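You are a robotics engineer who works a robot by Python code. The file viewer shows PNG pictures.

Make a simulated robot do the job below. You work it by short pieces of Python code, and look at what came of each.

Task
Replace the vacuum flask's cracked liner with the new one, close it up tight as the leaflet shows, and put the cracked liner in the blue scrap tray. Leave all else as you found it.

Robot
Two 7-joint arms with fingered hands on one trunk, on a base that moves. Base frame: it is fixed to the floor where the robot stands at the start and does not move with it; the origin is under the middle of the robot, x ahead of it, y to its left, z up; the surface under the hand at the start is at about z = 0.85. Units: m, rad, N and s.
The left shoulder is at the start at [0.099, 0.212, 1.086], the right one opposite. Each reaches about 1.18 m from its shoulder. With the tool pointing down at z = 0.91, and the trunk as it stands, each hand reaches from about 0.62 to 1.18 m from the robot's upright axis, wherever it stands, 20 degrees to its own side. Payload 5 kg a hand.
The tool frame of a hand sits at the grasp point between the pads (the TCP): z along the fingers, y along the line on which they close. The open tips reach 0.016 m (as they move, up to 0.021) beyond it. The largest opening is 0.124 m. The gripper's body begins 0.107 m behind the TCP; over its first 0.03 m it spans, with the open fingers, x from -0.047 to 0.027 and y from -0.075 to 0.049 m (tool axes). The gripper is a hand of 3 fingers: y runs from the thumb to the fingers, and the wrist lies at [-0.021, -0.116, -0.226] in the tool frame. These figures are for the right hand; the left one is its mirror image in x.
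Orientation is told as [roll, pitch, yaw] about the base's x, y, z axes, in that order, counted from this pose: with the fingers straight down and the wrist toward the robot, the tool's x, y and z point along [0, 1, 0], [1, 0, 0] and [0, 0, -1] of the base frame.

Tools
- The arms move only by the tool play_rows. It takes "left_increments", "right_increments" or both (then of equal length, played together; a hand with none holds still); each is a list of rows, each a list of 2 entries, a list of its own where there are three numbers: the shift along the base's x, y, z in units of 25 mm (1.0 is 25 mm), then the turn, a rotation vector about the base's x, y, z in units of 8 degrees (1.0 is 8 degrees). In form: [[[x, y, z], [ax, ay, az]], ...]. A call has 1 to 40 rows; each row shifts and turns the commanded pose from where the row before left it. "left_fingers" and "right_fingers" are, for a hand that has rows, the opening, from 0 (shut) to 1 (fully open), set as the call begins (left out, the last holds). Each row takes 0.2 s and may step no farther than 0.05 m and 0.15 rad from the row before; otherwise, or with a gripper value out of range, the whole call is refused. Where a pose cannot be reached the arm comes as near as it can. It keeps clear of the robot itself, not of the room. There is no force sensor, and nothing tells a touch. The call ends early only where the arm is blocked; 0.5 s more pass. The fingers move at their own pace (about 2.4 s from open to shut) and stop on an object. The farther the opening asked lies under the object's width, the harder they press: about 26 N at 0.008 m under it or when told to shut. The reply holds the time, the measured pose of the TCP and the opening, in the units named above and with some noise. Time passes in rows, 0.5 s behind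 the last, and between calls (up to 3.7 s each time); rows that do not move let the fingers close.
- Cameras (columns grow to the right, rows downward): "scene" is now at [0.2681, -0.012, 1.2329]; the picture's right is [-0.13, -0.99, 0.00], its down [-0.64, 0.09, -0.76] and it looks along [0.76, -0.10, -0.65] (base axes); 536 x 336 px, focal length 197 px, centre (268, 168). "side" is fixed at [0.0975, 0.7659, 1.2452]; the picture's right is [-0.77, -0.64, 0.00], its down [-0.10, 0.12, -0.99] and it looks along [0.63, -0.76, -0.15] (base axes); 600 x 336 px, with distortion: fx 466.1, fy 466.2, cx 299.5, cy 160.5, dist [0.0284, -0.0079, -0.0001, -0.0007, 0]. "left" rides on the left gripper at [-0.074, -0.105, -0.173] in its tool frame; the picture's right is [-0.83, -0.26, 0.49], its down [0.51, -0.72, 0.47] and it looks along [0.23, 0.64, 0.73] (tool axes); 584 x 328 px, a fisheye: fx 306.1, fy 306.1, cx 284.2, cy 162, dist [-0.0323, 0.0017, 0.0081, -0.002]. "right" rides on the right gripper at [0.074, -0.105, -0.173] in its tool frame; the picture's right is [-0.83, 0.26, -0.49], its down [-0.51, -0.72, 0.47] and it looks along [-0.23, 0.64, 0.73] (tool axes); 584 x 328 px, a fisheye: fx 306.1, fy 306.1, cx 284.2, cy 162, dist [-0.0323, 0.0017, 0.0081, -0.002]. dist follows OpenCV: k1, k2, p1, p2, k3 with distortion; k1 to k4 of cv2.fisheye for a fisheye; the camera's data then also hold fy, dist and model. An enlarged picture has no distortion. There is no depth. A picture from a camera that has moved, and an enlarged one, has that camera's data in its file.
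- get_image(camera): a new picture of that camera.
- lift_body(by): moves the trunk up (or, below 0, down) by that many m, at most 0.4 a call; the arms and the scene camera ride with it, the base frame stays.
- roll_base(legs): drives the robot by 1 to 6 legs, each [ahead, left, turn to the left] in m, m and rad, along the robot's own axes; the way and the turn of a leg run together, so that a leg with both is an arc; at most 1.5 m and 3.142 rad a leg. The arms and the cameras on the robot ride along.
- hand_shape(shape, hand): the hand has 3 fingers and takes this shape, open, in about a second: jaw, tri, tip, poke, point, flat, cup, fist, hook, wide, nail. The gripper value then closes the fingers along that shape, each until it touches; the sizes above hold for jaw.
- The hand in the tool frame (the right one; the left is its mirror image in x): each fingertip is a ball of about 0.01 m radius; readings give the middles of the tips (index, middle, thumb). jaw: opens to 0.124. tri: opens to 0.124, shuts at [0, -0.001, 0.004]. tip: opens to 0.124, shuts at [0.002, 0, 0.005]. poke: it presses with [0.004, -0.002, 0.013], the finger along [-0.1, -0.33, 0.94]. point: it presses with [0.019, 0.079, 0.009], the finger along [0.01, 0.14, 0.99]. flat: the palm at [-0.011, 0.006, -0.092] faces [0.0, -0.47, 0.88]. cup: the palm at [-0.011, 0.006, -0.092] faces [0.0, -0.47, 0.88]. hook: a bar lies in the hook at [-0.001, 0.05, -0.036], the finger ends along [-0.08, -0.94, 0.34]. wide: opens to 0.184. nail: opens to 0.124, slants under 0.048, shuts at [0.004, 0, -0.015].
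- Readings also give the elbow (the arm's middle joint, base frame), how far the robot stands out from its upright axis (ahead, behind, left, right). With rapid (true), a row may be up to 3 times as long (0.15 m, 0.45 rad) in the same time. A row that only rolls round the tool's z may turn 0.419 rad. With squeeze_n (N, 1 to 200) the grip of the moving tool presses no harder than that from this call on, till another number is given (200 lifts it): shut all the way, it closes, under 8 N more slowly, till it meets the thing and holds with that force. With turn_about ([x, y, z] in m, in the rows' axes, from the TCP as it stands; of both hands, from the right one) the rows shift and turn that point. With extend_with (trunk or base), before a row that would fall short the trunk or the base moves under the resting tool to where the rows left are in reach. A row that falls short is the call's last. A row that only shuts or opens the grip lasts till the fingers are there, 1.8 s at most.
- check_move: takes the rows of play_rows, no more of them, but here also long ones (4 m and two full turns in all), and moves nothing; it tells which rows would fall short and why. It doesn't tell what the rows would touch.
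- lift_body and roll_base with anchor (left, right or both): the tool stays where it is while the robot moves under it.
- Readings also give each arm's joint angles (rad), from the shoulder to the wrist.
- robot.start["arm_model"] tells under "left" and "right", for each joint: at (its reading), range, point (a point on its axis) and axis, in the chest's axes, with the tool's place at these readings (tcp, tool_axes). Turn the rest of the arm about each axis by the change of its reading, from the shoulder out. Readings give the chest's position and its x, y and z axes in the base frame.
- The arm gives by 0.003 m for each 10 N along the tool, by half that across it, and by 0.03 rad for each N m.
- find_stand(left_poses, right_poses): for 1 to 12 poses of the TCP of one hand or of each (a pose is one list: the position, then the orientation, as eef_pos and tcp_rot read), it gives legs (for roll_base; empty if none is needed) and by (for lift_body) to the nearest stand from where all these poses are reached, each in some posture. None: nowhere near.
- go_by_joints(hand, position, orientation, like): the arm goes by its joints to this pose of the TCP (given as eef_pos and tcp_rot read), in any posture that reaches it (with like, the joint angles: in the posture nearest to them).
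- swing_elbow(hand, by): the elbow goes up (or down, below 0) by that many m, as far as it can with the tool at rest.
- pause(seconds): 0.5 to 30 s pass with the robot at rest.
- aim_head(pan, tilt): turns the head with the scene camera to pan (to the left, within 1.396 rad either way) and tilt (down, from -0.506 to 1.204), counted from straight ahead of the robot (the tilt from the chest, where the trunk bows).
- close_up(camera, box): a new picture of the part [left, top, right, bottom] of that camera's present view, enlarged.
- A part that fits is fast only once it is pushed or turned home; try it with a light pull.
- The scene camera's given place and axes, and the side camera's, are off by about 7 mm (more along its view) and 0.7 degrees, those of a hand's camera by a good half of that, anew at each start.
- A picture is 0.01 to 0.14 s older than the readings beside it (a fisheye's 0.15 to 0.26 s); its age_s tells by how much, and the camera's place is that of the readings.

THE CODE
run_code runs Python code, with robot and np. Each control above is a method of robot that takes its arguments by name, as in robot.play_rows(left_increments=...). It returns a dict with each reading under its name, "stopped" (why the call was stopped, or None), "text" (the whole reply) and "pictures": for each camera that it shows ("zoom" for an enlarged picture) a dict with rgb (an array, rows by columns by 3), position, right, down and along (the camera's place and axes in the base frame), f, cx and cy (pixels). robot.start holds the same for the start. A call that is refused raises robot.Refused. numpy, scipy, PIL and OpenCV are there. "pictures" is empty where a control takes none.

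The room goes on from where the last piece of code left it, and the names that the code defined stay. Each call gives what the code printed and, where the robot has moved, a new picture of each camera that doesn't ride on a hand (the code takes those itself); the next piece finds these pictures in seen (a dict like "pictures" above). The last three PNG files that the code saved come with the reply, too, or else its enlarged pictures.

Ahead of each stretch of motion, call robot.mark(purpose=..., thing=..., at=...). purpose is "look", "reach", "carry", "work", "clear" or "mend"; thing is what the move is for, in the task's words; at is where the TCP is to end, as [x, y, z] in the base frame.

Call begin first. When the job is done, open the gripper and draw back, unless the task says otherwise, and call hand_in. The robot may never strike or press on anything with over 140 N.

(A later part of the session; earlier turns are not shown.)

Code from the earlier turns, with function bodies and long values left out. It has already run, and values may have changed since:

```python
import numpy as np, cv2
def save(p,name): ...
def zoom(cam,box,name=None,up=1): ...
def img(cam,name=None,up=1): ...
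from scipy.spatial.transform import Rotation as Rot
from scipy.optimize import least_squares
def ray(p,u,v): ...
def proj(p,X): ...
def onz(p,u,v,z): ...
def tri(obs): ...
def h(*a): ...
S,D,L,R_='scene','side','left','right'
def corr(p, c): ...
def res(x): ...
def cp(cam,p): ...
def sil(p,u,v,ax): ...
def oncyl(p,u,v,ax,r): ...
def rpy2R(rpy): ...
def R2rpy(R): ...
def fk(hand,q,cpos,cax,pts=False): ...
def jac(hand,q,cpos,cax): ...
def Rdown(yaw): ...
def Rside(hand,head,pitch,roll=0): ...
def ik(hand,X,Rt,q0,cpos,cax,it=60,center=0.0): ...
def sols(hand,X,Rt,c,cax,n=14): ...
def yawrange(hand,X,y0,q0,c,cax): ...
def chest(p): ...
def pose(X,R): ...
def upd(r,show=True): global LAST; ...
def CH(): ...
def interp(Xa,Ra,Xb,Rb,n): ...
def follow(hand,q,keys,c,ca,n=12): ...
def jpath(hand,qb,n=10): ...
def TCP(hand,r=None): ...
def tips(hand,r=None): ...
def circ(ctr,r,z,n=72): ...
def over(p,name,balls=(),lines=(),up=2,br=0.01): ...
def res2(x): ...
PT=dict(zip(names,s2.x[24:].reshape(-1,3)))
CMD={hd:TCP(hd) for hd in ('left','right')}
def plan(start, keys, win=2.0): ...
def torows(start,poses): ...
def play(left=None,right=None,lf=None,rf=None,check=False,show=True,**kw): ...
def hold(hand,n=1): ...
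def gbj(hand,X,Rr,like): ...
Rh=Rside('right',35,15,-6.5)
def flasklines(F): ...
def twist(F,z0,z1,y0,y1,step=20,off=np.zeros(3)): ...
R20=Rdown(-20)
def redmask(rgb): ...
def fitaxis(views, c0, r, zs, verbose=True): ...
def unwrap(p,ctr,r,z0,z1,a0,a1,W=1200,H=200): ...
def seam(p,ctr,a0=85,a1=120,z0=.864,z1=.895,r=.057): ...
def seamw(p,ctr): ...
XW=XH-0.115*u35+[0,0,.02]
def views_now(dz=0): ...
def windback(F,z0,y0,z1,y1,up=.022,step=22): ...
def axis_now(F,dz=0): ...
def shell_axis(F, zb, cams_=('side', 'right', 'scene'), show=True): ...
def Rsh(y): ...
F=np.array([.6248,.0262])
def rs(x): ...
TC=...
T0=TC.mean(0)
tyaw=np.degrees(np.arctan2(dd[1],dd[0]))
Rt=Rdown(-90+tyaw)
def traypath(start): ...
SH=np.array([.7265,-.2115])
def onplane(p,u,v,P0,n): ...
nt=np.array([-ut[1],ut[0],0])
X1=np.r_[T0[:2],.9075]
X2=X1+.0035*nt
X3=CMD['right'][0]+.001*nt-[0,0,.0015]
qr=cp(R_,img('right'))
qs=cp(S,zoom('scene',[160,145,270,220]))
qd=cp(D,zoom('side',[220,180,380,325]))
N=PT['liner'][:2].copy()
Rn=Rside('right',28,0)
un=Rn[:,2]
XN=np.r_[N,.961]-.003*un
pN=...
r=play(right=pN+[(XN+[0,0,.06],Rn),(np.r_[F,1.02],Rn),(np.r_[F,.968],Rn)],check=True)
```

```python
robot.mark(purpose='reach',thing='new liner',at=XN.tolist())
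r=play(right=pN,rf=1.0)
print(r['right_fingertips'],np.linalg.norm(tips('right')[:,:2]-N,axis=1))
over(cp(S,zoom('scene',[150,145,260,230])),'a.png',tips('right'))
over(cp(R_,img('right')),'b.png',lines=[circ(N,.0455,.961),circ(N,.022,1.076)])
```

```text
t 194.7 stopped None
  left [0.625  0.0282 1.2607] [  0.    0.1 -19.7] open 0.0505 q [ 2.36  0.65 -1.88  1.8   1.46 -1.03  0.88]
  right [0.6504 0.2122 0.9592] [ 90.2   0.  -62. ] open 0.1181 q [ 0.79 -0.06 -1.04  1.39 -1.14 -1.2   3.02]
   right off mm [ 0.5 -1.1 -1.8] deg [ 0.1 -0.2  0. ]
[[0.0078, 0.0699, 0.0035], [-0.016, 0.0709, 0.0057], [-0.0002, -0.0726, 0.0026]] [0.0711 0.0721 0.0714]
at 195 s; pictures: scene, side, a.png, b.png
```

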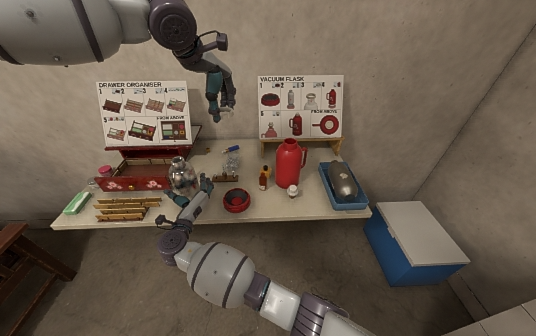

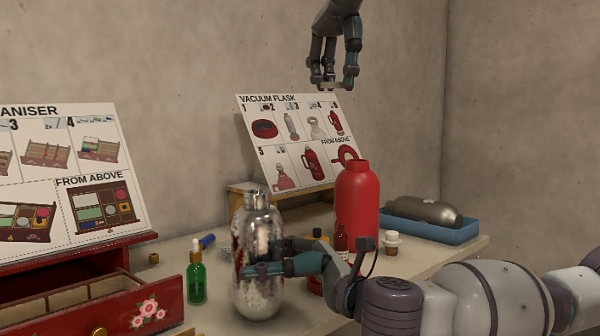

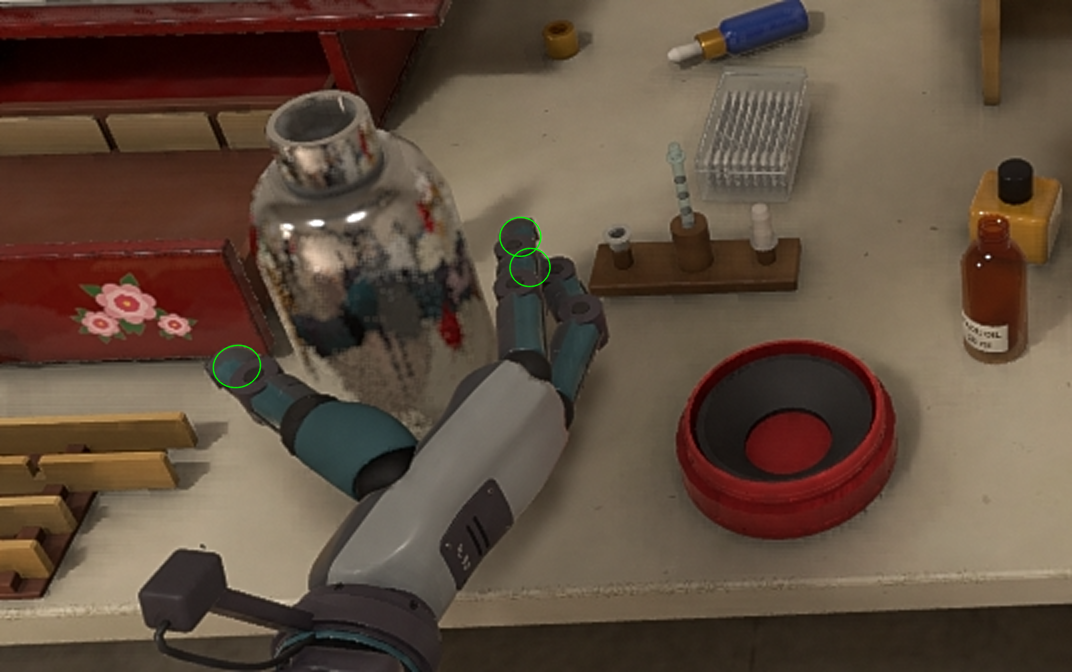

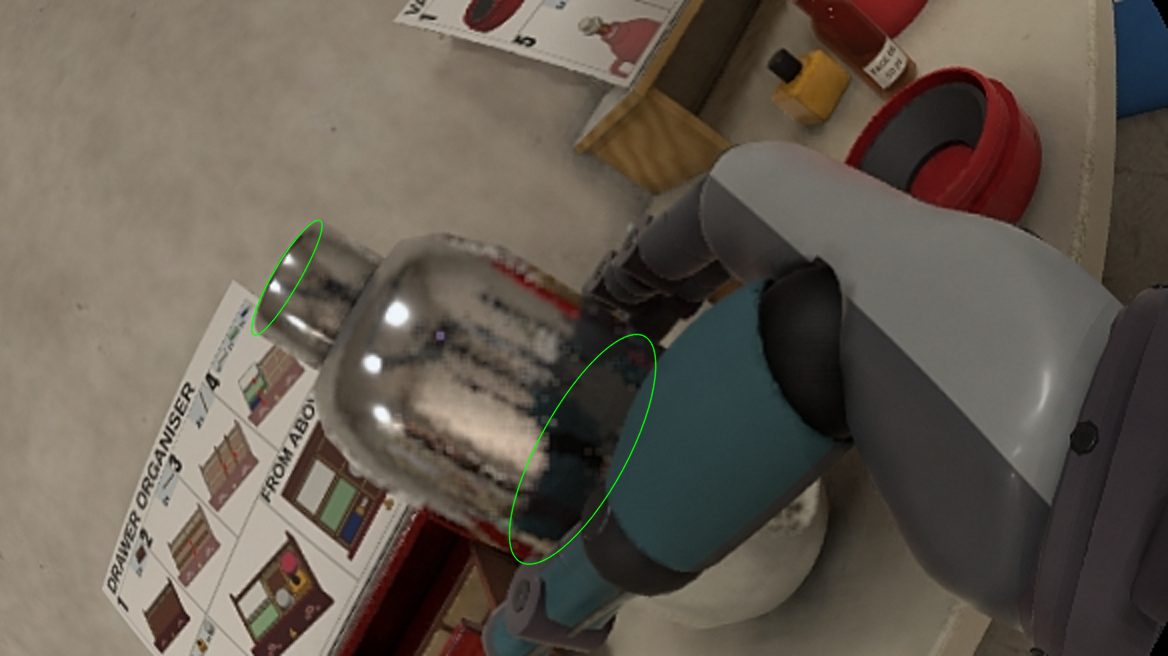

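```python
r=play(right=hold('right',1),rf=0.0,squeeze_n=14); print(r['right_fingertips'])
XB=np.r_[F,.968]-.003*un
robot.mark(purpose='carry',thing='new liner',at=XB.tolist())
r=play(right=plan(CMD['right'],[(XN+[0,0,.062],Rn,.018),(XB+[0,0,.058],Rn,.03),(XB+[0,0,.04],Rn,.012)]))
print(r['right_fingertips'])
qd=cp(D,zoom('side',[260,140,420,305]));over(qd,'a.png',lines=[circ(F,.022,1.123),circ(F,.024,.897),circ(F,.052,.888)])
qs=cp(S,zoom('scene',[195,135,295,235]));over(qs,'b.png',lines=[circ(F,.022,1.123),circ(F,.052,.888)])
over(cp(R_,img('right')),'c.png',lines=[circ(F,.022,1.123),circ(F,.052,.888)])
```

```text
t 197.4 stopped None
  left [0.625  0.0282 1.261 ] [  0.    0.1 -19.7] open 0.0509 q [ 2.36  0.65 -1.88  1.8   1.46 -1.03  0.88]
  right [0.6505 0.2122 0.9595] [ 90.2   0.  -62. ] open 0.088 q [ 0.79 -0.06 -1.04  1.39 -1.14 -1.2   3.02]
   right off mm [ 0.6 -1.1 -1.5] deg [ 0.1 -0.2  0. ]
[[0.0092, 0.0408, 0.006], [-0.015, 0.0433, 0.005], [-0.0005, -0.0614, 0.0055]]
t 200.7 stopped None
  left [0.6252 0.0282 1.2609] [  0.    0.1 -19.7] open 0.0506 q [ 2.37  0.65 -1.88  1.8   1.46 -1.03  0.88]
  right [0.6232 0.0261 1.0074] [ 90.3  -0.1 -61.9] open 0.0876 q [ 0.64  0.25 -0.87  1.84 -1.   -1.12  2.83]
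   right off mm [ 1.   1.3 -0.6] deg [ 0.1 -0.3  0.1]
[[0.0083, 0.041, 0.0047], [-0.015, 0.0433, 0.005], [-0.0002, -0.062, 0.0053]]
at 201 s; pictures: scene, side, a.png, b.png, c.png
```

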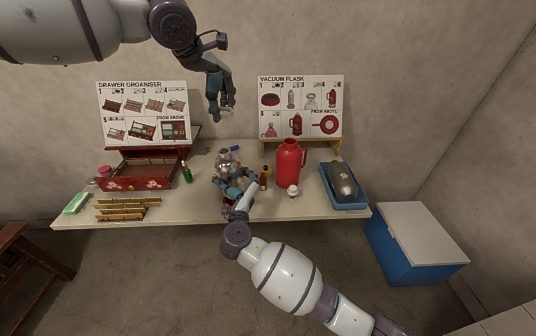

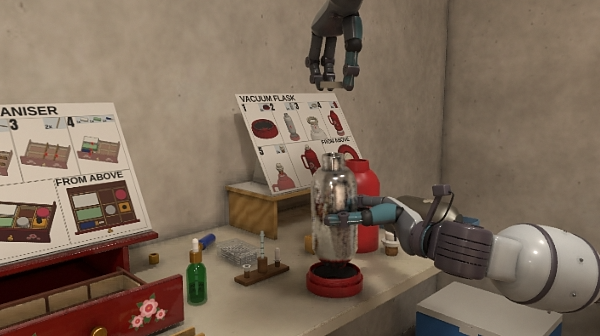

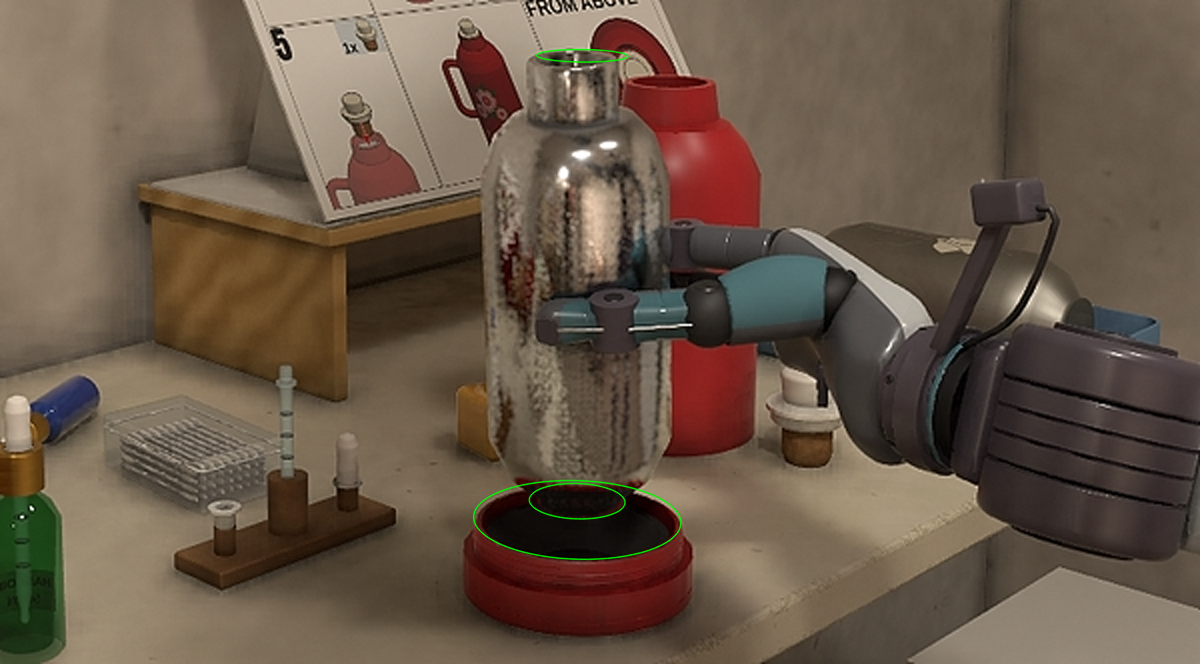

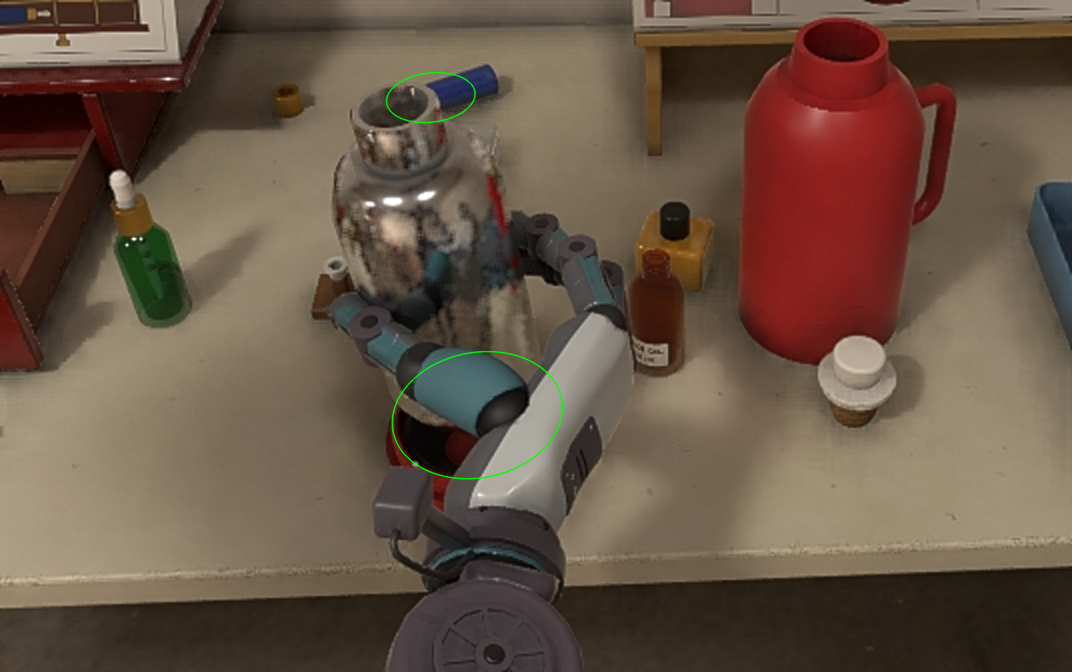

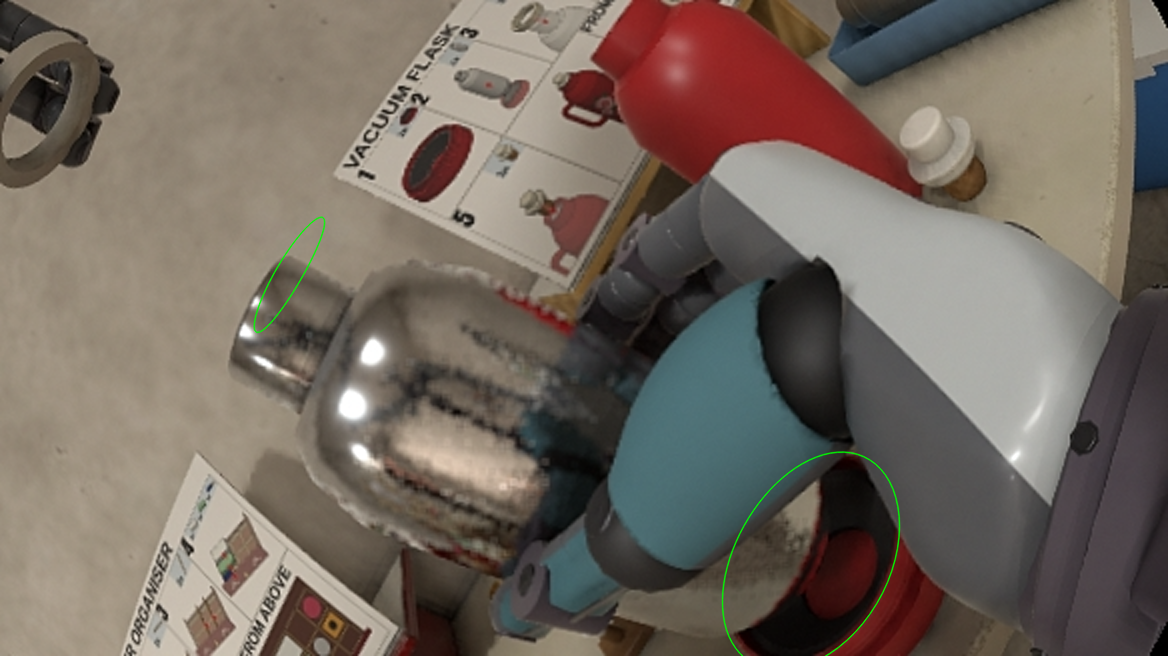

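```python
qr=cp(R_,zoom('right',[100,110,430,328]));over(qr,'a.png')
qs2=cp(S,zoom('scene',[205,140,265,215]));over(qs2,'b.png')
qd2=cp(D,zoom('side',[295,145,375,285]));over(qd2,'c.png',up=2)
```

```text
at 201 s; pictures: a.png, b.png, c.png
```

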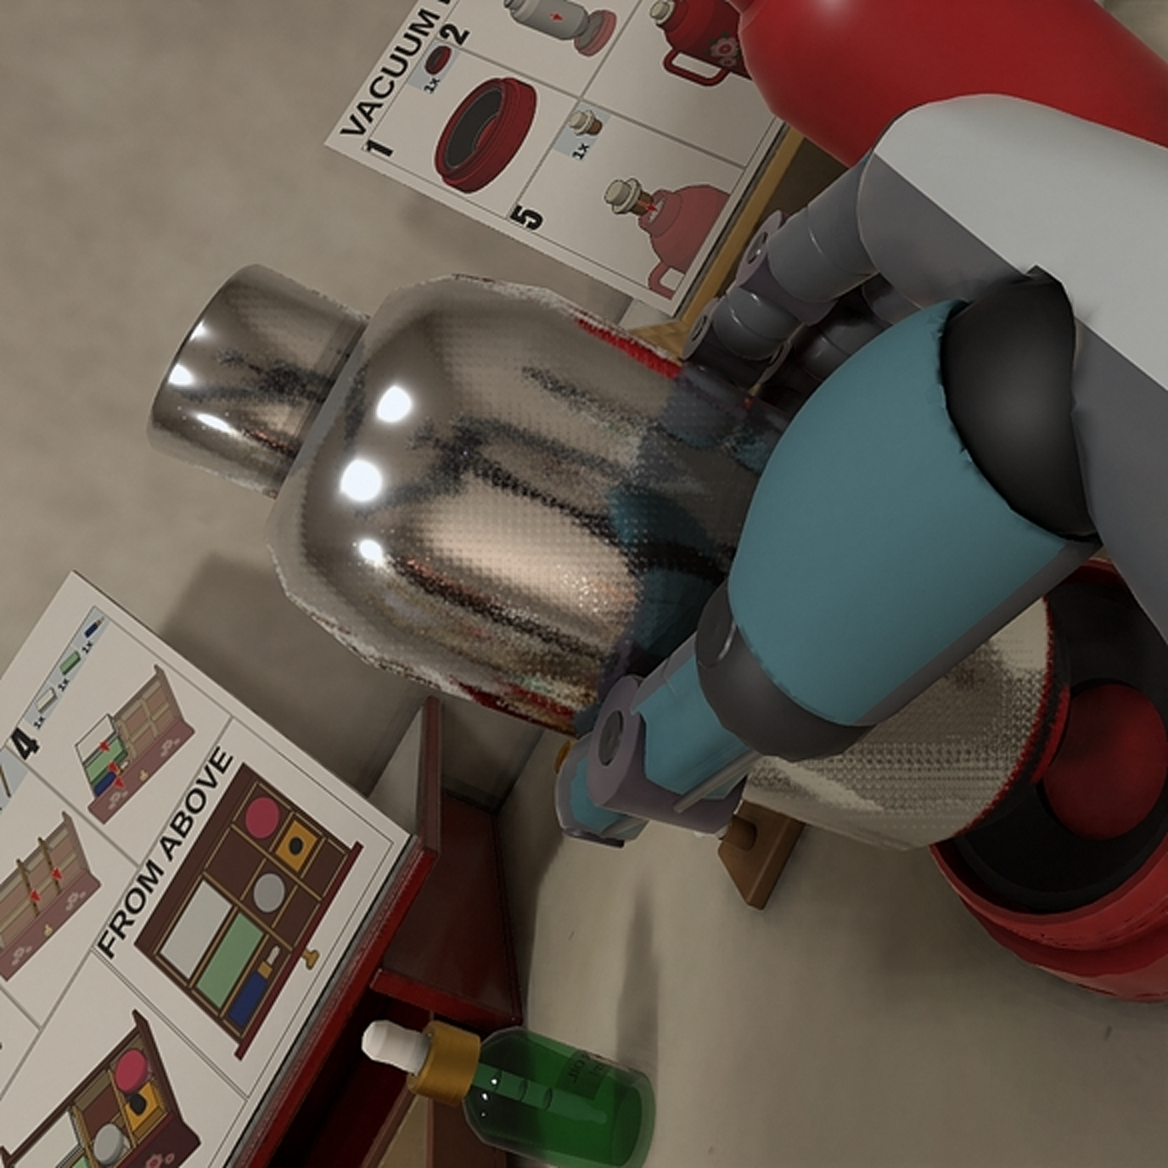

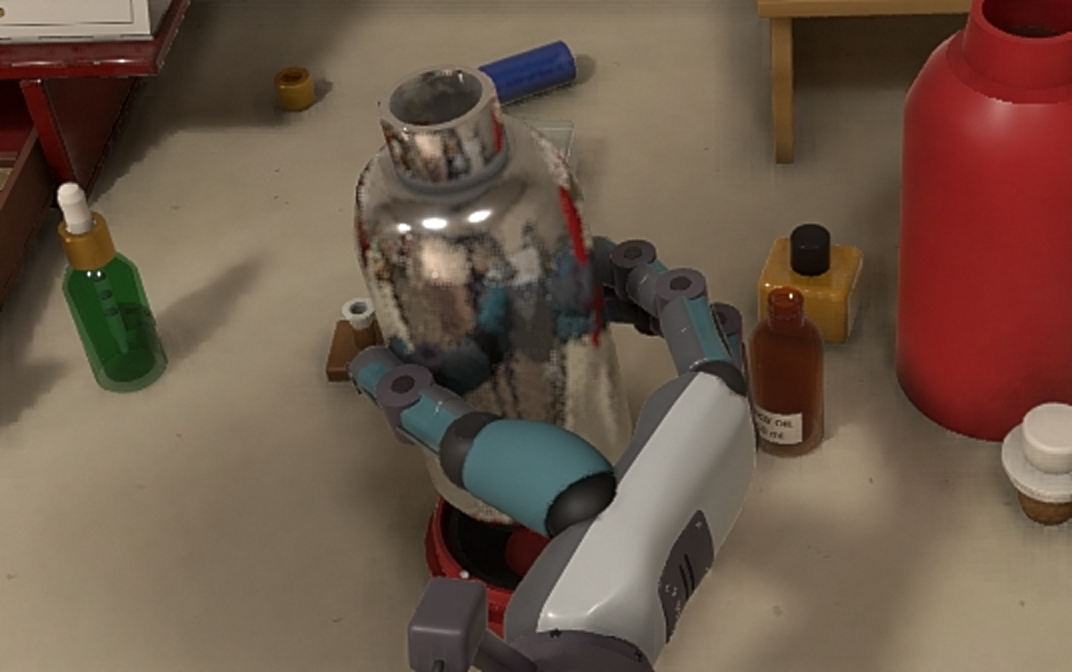

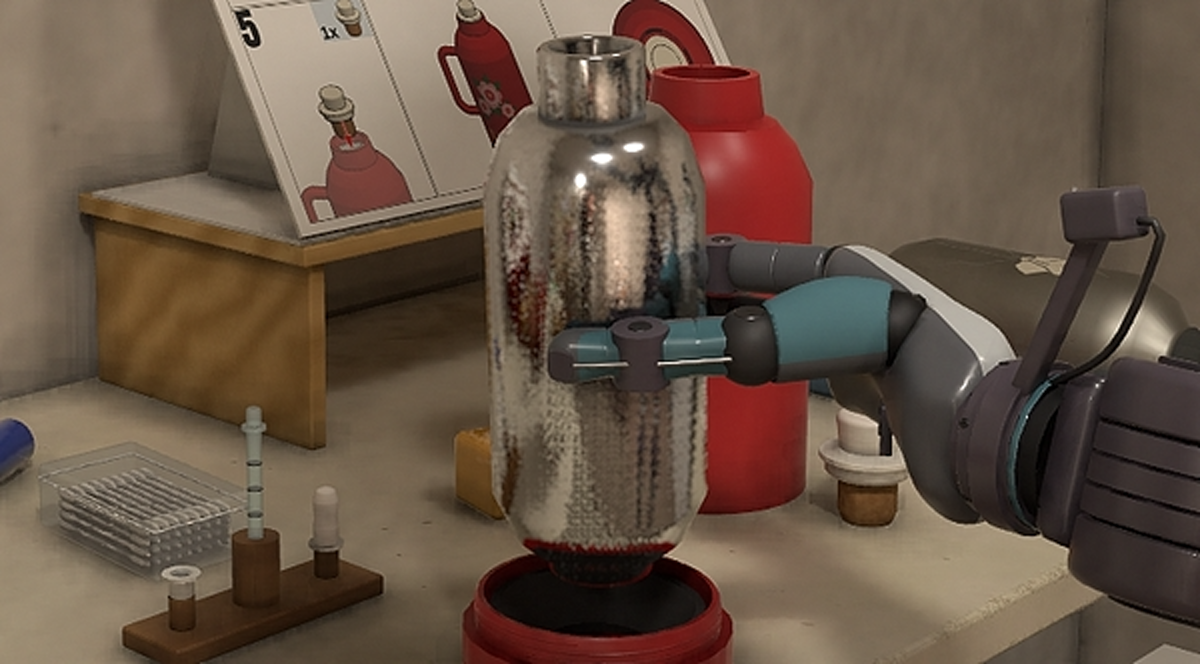

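```python
def fitline(sils,tops,x0,z0):
    def f(x):
        P0=np.array([x[0],x[1],z0]);a=np.array([x[2],x[3],1.]);a/=np.linalg.norm(a);r=[]
        for p,u,v,rad in sils:
            o,d=ray(p,*h(u,v));n=np.cross(a,d);n/=np.linalg.norm(n);r.append(abs((P0-o)@n)-rad)
        for p,u,v in tops:
            o,d=ray(p,*h(u,v));X=P0+a*x[4];r+=list(np.cross(X-o,d))
        if not tops:r.append(x[4]-x0[4])
        return np.array(r)*1000
    s=least_squares(f,x0);print('resid',f(s.x).round(1));return s.x
sils=[(qd2,484,200,.0455),(qd2,706,195,.0455),(qd2,492,470,.0455),(qd2,707,480,.0455),(qd2,537,80,.022),(qd2,645,80,.022),
(qr,560,298,.0455),(qr,680,362,.0455),(qr,420,683,.0455),(qr,560,733,.0455),(qr,800,818,.0455),(qr,900,848,.0455),(qr,300,283,.022),(qr,200,468,.022),
(qs2,357,225,.0455),(qs2,583,205,.0455),(qs2,630,410,.0455),(qs2,425,455,.0455)]
x=fitline(sils,[(qd2,591,46),(qs2,437,97)],[.622,.036,0,.05,.115],1.008);print(x,np.degrees(x[2:4]))
```

```text
resid [-0.6  0.3 -0.5 -0.1 -0.1 -0.3 -0.7 -1.2  0.  -0.  -0.3 -1.6 -0.  -0.3 -2.9 -1.8 -0.9  0.7 -0.1 -0.1 -0.2  0.2  0.2  0.4]
[ 0.6208  0.0342 -0.022   0.0799  0.116 ] [-1.2605  4.5778]
at 201 s; pictures: none, as the robot has not moved
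```

```python
Q=Rot.from_rotvec([x[3],-x[2],0]).as_matrix(); Rn2=Q@Rn
d=Q@(CMD['right'][0]-np.r_[x[:2],1.008])
XB=np.r_[F,.9675]+d;print(XB)
r=play(right=plan(CMD['right'],[(XB+[0,0,.028],Rn2,.01,.04),(XB+[0,0,.008],Rn2,.01),(XB,Rn2,.005)],win=1.5))
qd=cp(D,zoom('side',[260,160,420,305]));over(qd,'a.png',lines=[circ(F,.022,1.083),circ(F,.0455,.91),circ(F,.058,.872)])
qs=cp(S,zoom('scene',[195,135,295,235]));over(qs,'b.png',lines=[circ(F,.022,1.083),circ(F,.058,.872)])
over(cp(R_,img('right')),'c.png',lines=[circ(F,.022,1.083),circ(F,.052,.888)])
```

```text
[0.6262 0.0168 0.9667]
t 202.8 stopped None
  left [0.625  0.0282 1.261 ] [  0.    0.1 -19.7] open 0.0502 q [ 2.36  0.65 -1.88  1.8   1.46 -1.03  0.88]
  right [0.6274 0.0171 0.9661] [ 91.    4.3 -61.9] open 0.0876 q [ 0.56  0.21 -0.78  1.78 -1.04 -1.01  2.91]
   right off mm [ 1.2  0.3 -0.6] deg [-0.3 -0.1  0.1]
at 203 s; pictures: scene, side, a.png, b.png, c.png
```

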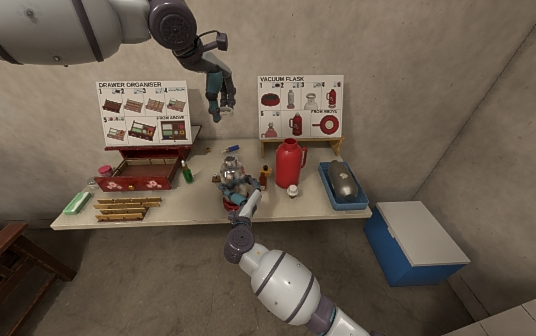

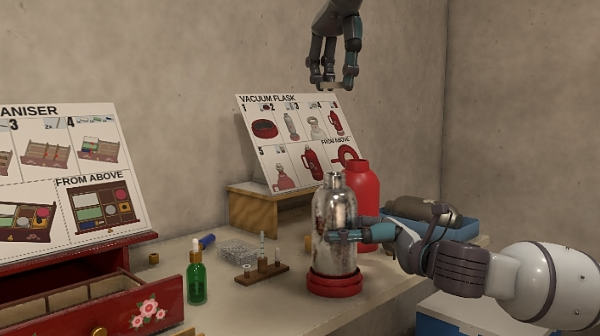

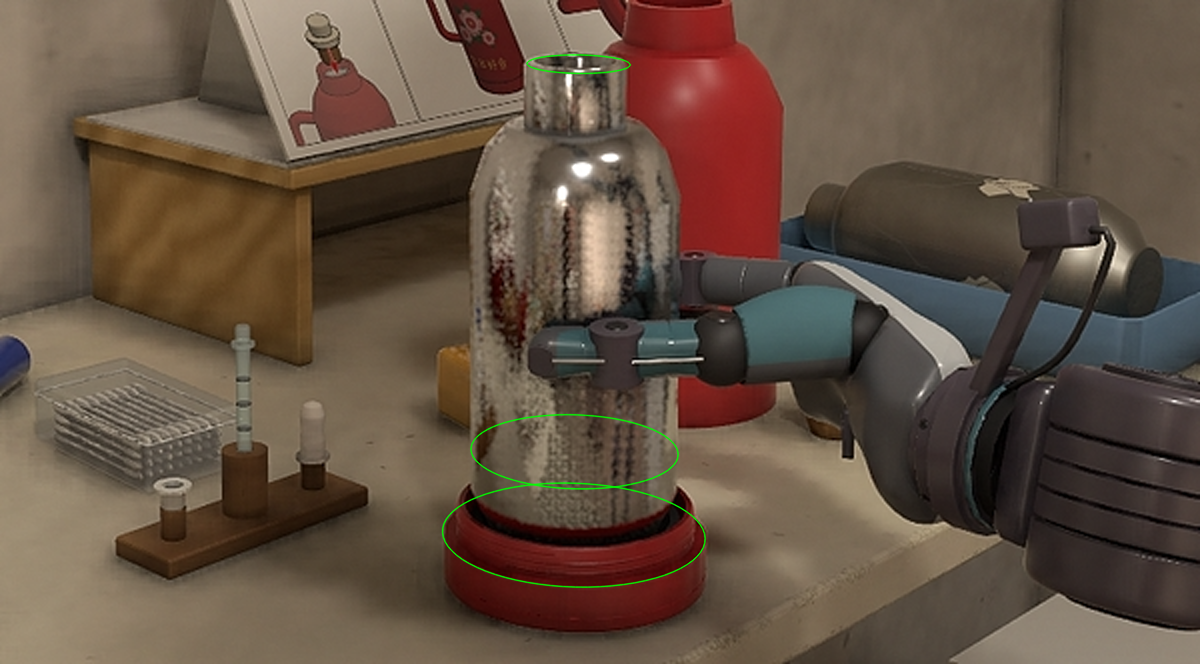

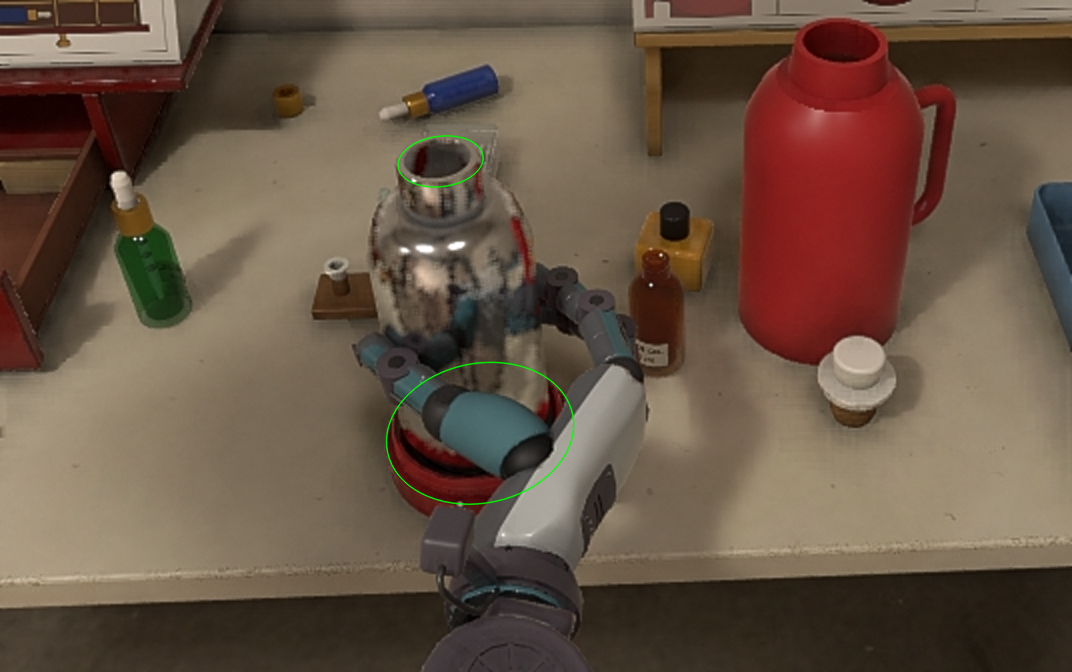

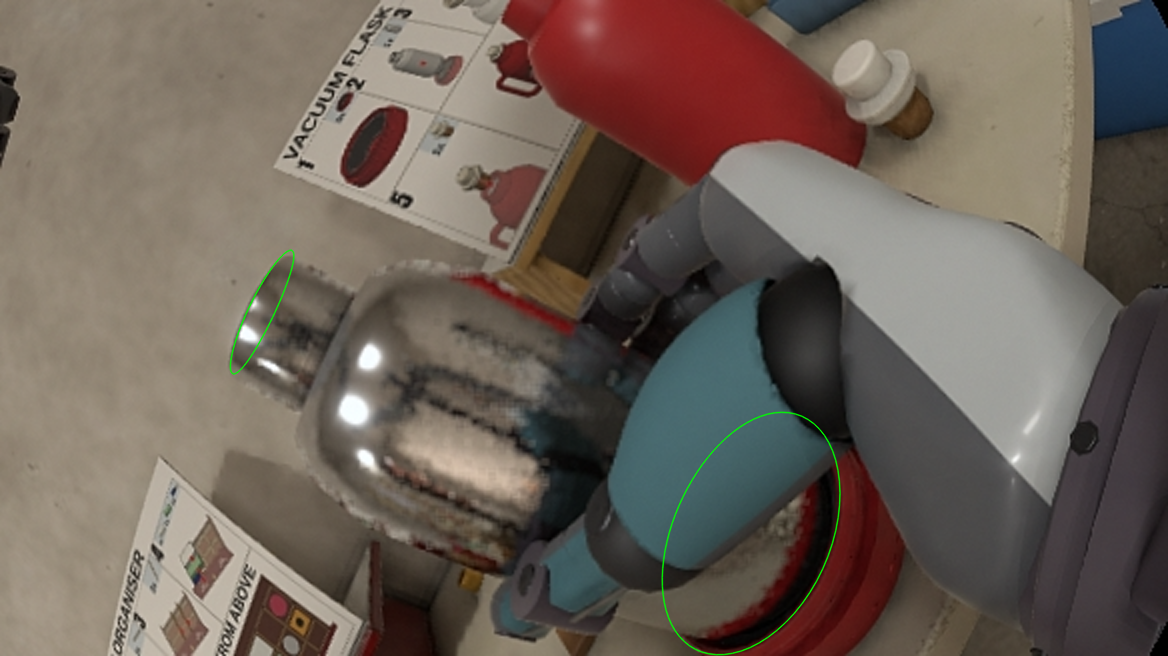

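```python
robot.mark(purpose='carry',thing='ring',at=[F[0],F[1],1.067])
XRg=np.r_[F+[0.0002,.0005],1.104]
pL=plan(CMD['left'],[(XRg+[0,0,.03],R20,.035),(XRg,R20,.015)])
r=play(left=pL,right=[(XB-[0,0,.0015],Rn2)])
print(r['left_fingertips'])
qd=cp(D,zoom('side',[295,145,375,190]));over(qd,'a.png')
qs=cp(S,zoom('scene',[208,138,256,172]));over(qs,'b.png')
qr=cp(R_,zoom('right',[60,80,220,220]));over(qr,'c.png')
```

```text
t 204.8 stopped None
  left [0.6268 0.0273 1.103 ] [ -0.1   0.1 -19.8] open 0.0498 q [ 2.18  0.65 -1.98  1.86  1.18 -0.9   1.06]
  right [0.6286 0.0168 0.966 ] [ 91.2   4.7 -61.8] open 0.0863 q [ 0.56  0.21 -0.79  1.78 -1.04 -1.02  2.92]
   left off mm [ 1.8  0.6 -1. ] deg [-0.1  0.1  0.2]
   right off mm [ 2.4 -0.   0.8] deg [ 0.1 -0.1  0.2]
[[-0.0121, 0.0328, 0.0049], [0.0133, 0.0318, 0.0055], [0.0004, -0.0403, 0.0039]]
at 205 s; pictures: scene, side, a.png, b.png, c.png
```

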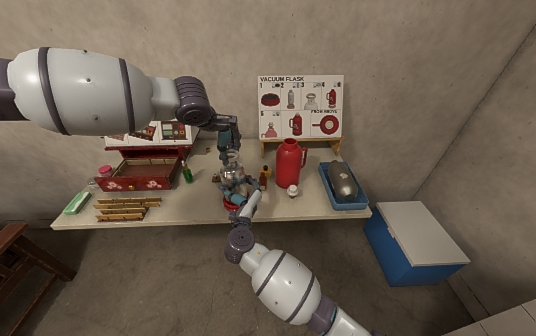

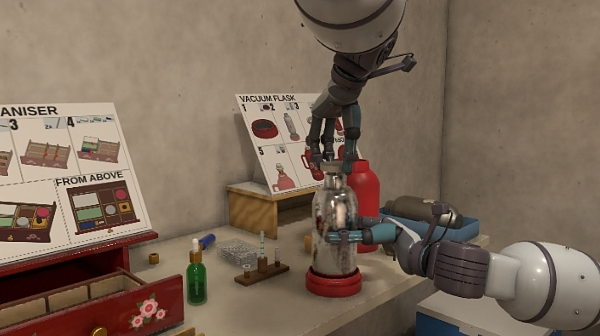

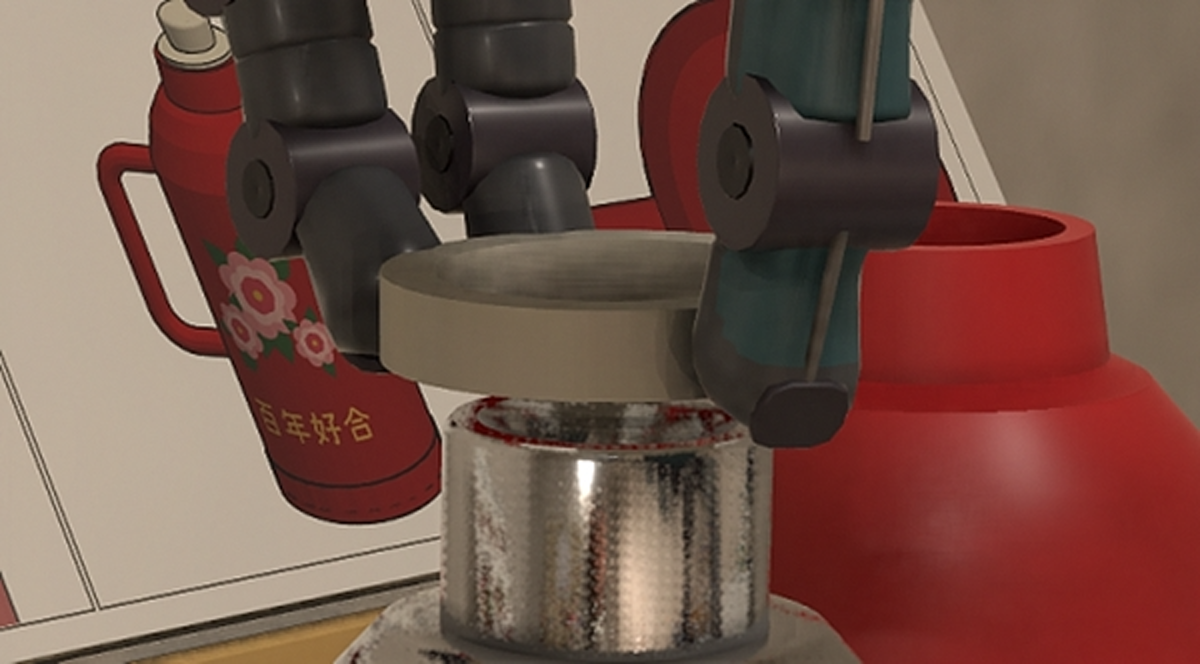

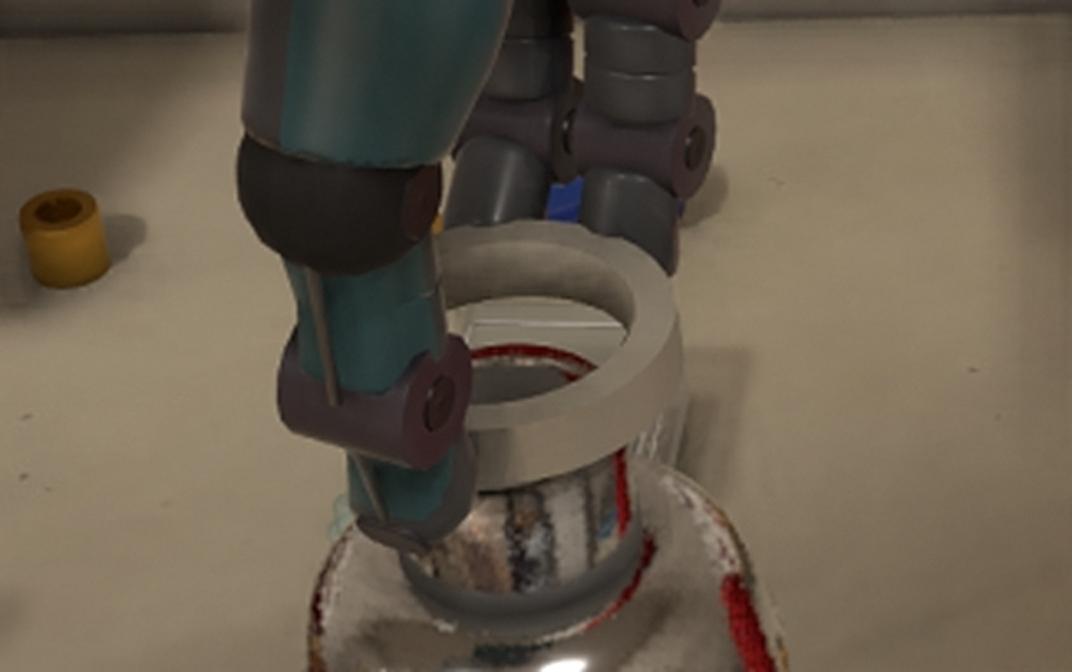

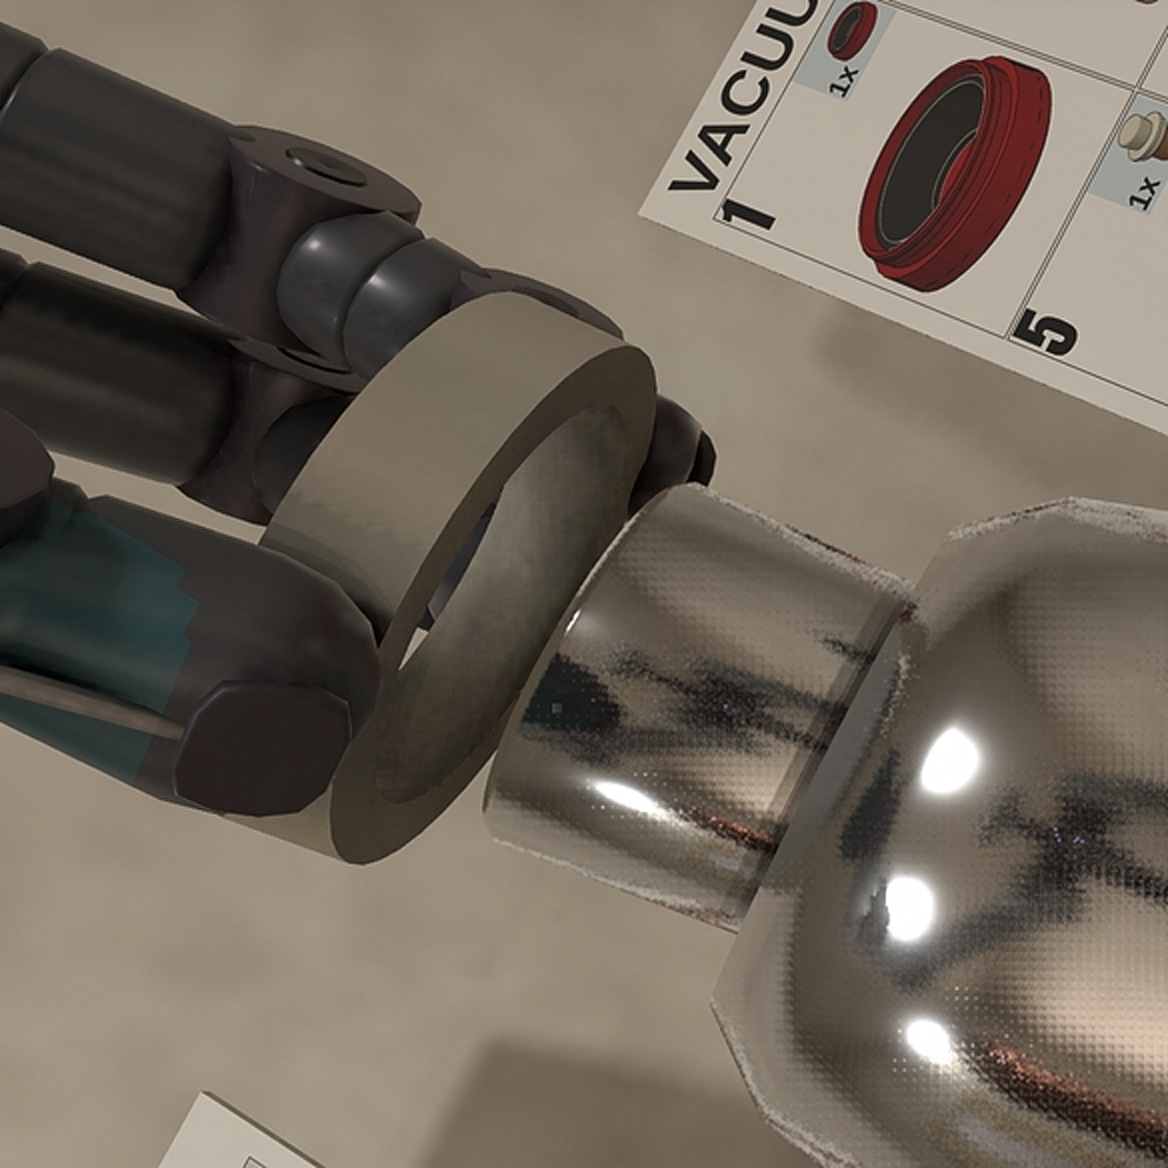

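```python
def fitc(sils,c0):
    def f(c):
        r=[]
        for p,u,v,rad in sils:
            o,d=ray(p,*h(u,v));n=np.array([d[1],-d[0]]);n/=np.linalg.norm(n);r.append(abs((c-o[:2])@n)-rad)
        return np.array(r)*1000
    s=least_squares(f,c0);print(s.x,'resid',f(s.x).round(1));return s.x
cr=fitc([(qd,380,320,.031),(qr,590,325,.031),(qr,300,843,.031)],F)
cn=fitc([(qd,443,470,.022),(qd,773,480,.022),(qr,720,495,.022),(qr,520,848,.022)],F)
print((cn-cr)*1000, sil(qd,*h(380,362),cr),sil(qd,*h(443,425),cn))
```

```text
[0.623  0.0271] resid [-0.2 -0.5 -0.4]
[0.6224 0.0287] resid [-0.2 -0.  -0.5 -0.4]
[-0.6316  1.6341] (-0.0308, 1.0919) (-0.0219, 1.0837)
at 205 s; pictures: none, as the robot has not moved
```

```python
X1=XRg+np.r_[cn-cr,0]
r=play(left=plan(CMD['left'],[(X1-[0,0,.003],R20,.004),(X1-[0,0,.03],R20,.008),(X1-[0,0,.0368],R20,.004)],win=1))
qd=cp(D,zoom('side',[285,150,385,206]));over(qd,'a.png')
qr=cp(R_,zoom('right',[60,80,220,220]));over(qr,'c.png')
```

```text
t 206.6 stopped None
  left [0.6255 0.0289 1.0696] [  0.   -0.2 -19.7] open 0.0498 q [ 2.15  0.65 -2.    1.86  1.12 -0.88  1.1 ]
  right [0.627  0.0163 0.9648] [ 91.2   4.5 -61.8] open 0.0867 q [ 0.56  0.21 -0.79  1.78 -1.04 -1.02  2.92]
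   left off mm [1.1 0.6 2.4] deg [-0.1 -0.2  0.3]
at 207 s; pictures: scene, side, a.png, c.png
```

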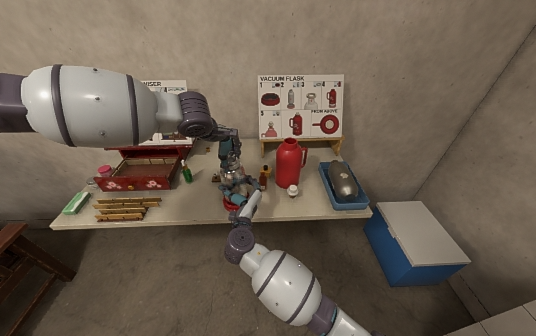

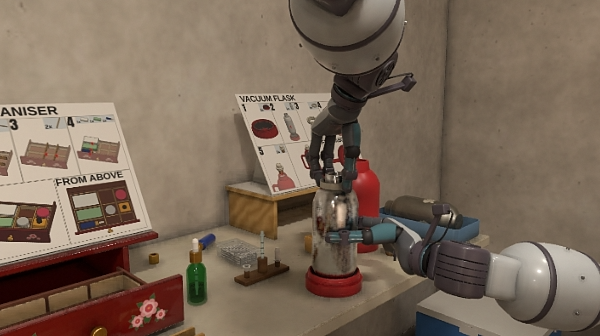

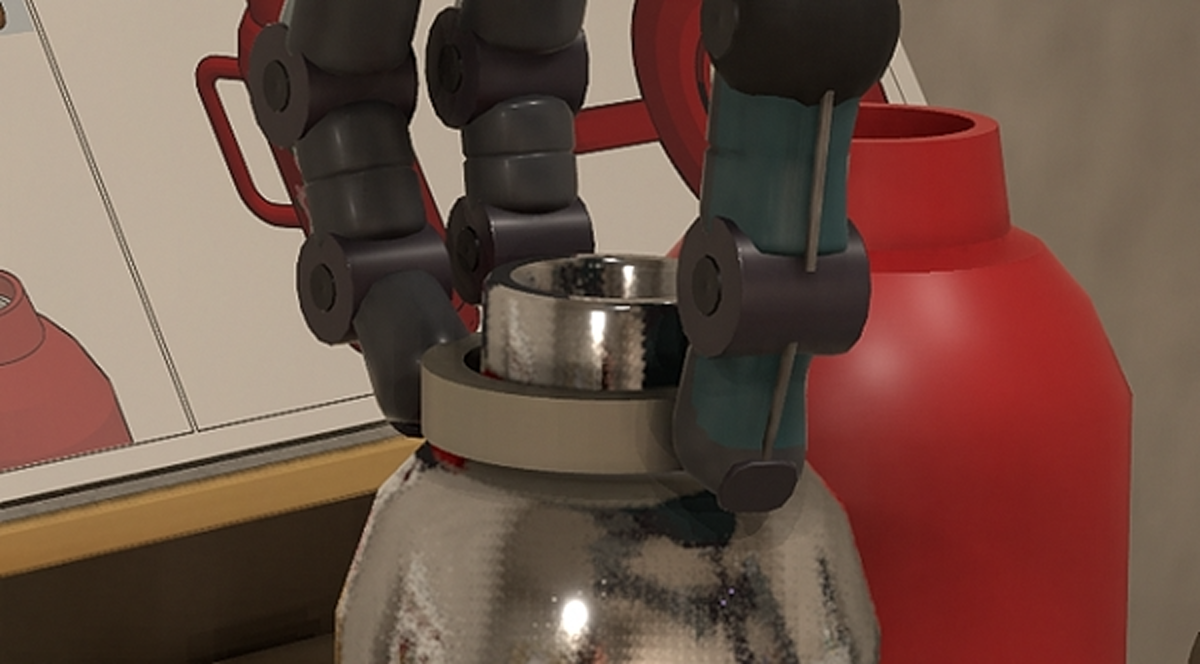

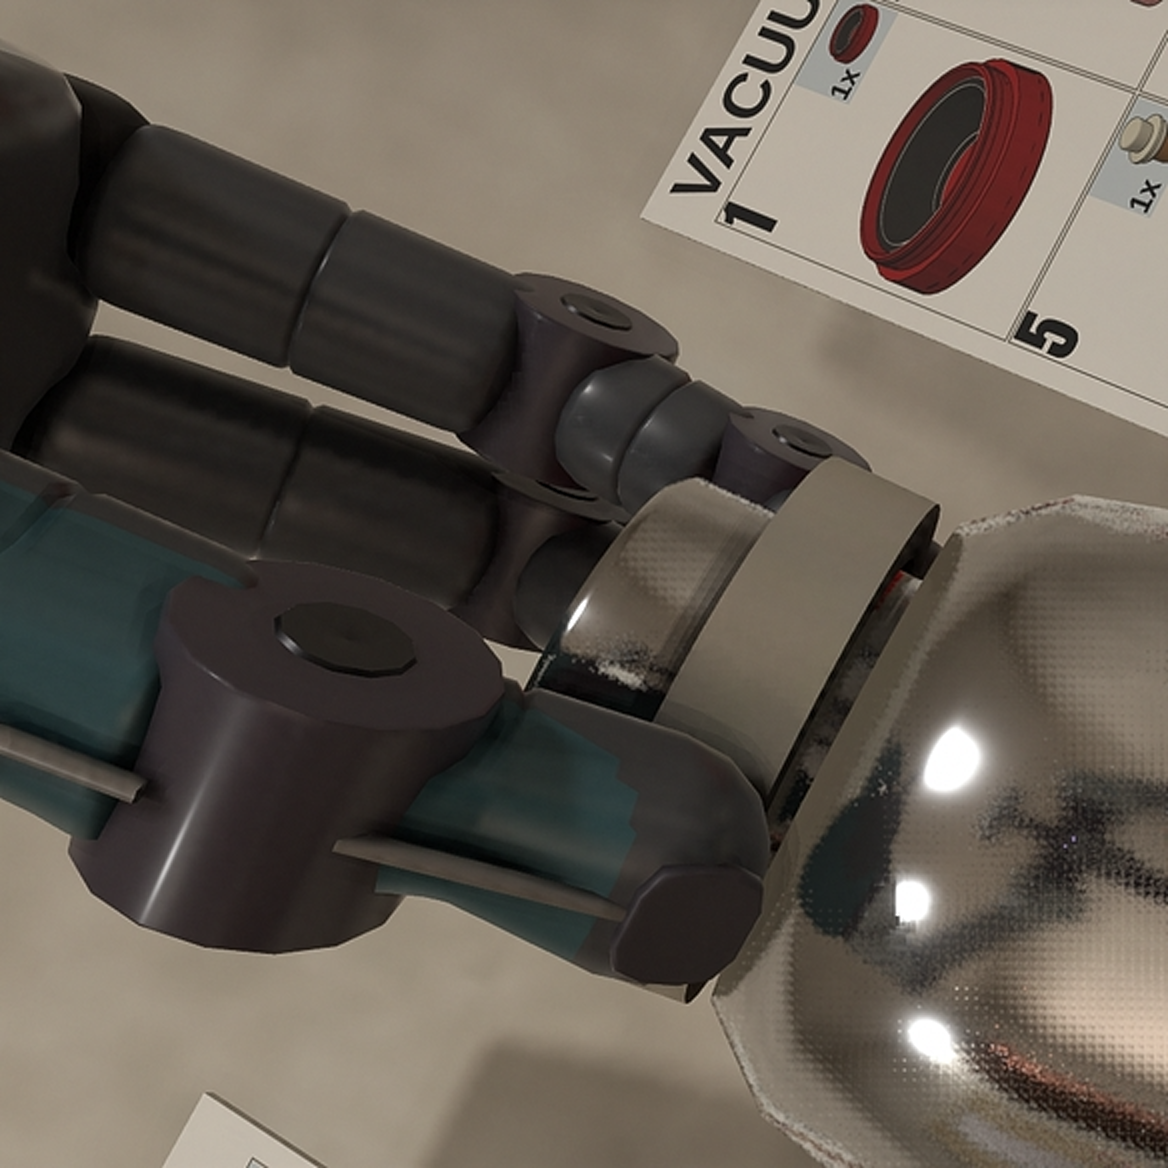

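```python
robot.mark(purpose='clear',thing='new liner',at=XW.tolist())
r=play(right=hold('right',1),rf=1.0,show=False);print(r['right_fingertips'])
Xc=CMD['right'][0]
r=play(right=plan(CMD['right'],[(Xc-.07*un+[0,.003,0],Rn2,.02),(XW+[-.005,0,.01],Rh,.03,.08)]),show=False)
robot.mark(purpose='clear',thing='ring',at=[F[0],F[1],1.14])
r=play(left=hold('left',1),lf=.68)
print(r['left_fingertips'])
qd=cp(D,zoom('side',[285,150,385,206]));over(qd,'a.png')
qs=cp(S,zoom('scene',[195,135,325,235]));over(qs,'b.png',lines=[circ(F,.022,1.083),circ(F,.058,.872),circ(SH,.028,1.073),circ(SH,.057,.85)])
over(cp(R_,img('right')),'c.png',lines=[circ(F,.022,1.083),circ(F,.052,.888)])
```

```text
[[0.0086, 0.0715, 0.0045], [-0.0155, 0.0711, 0.0053], [-0.0001, -0.0718, 0.0018]]
t 215.9 stopped None
  left [0.6245 0.0274 1.0678] [ -0.1   0.1 -19.7] open 0.0852 q [ 2.14  0.64 -2.    1.86  1.12 -0.87  1.1 ]
  right [ 0.5198 -0.0389  0.9007] [ 74.9  -6.5 -53.1] open 0.1181 q [ 0.33  0.41 -0.74  2.01 -0.93 -0.92  2.56]
   left off mm [ 0.1 -0.9  0.6] deg [-0.   0.1  0.3]
[[-0.013, 0.0512, 0.0044], [0.0123, 0.0514, 0.0057], [-0.0003, -0.0545, 0.0039]]
at 217 s; pictures: scene, side, a.png, b.png, c.png
```

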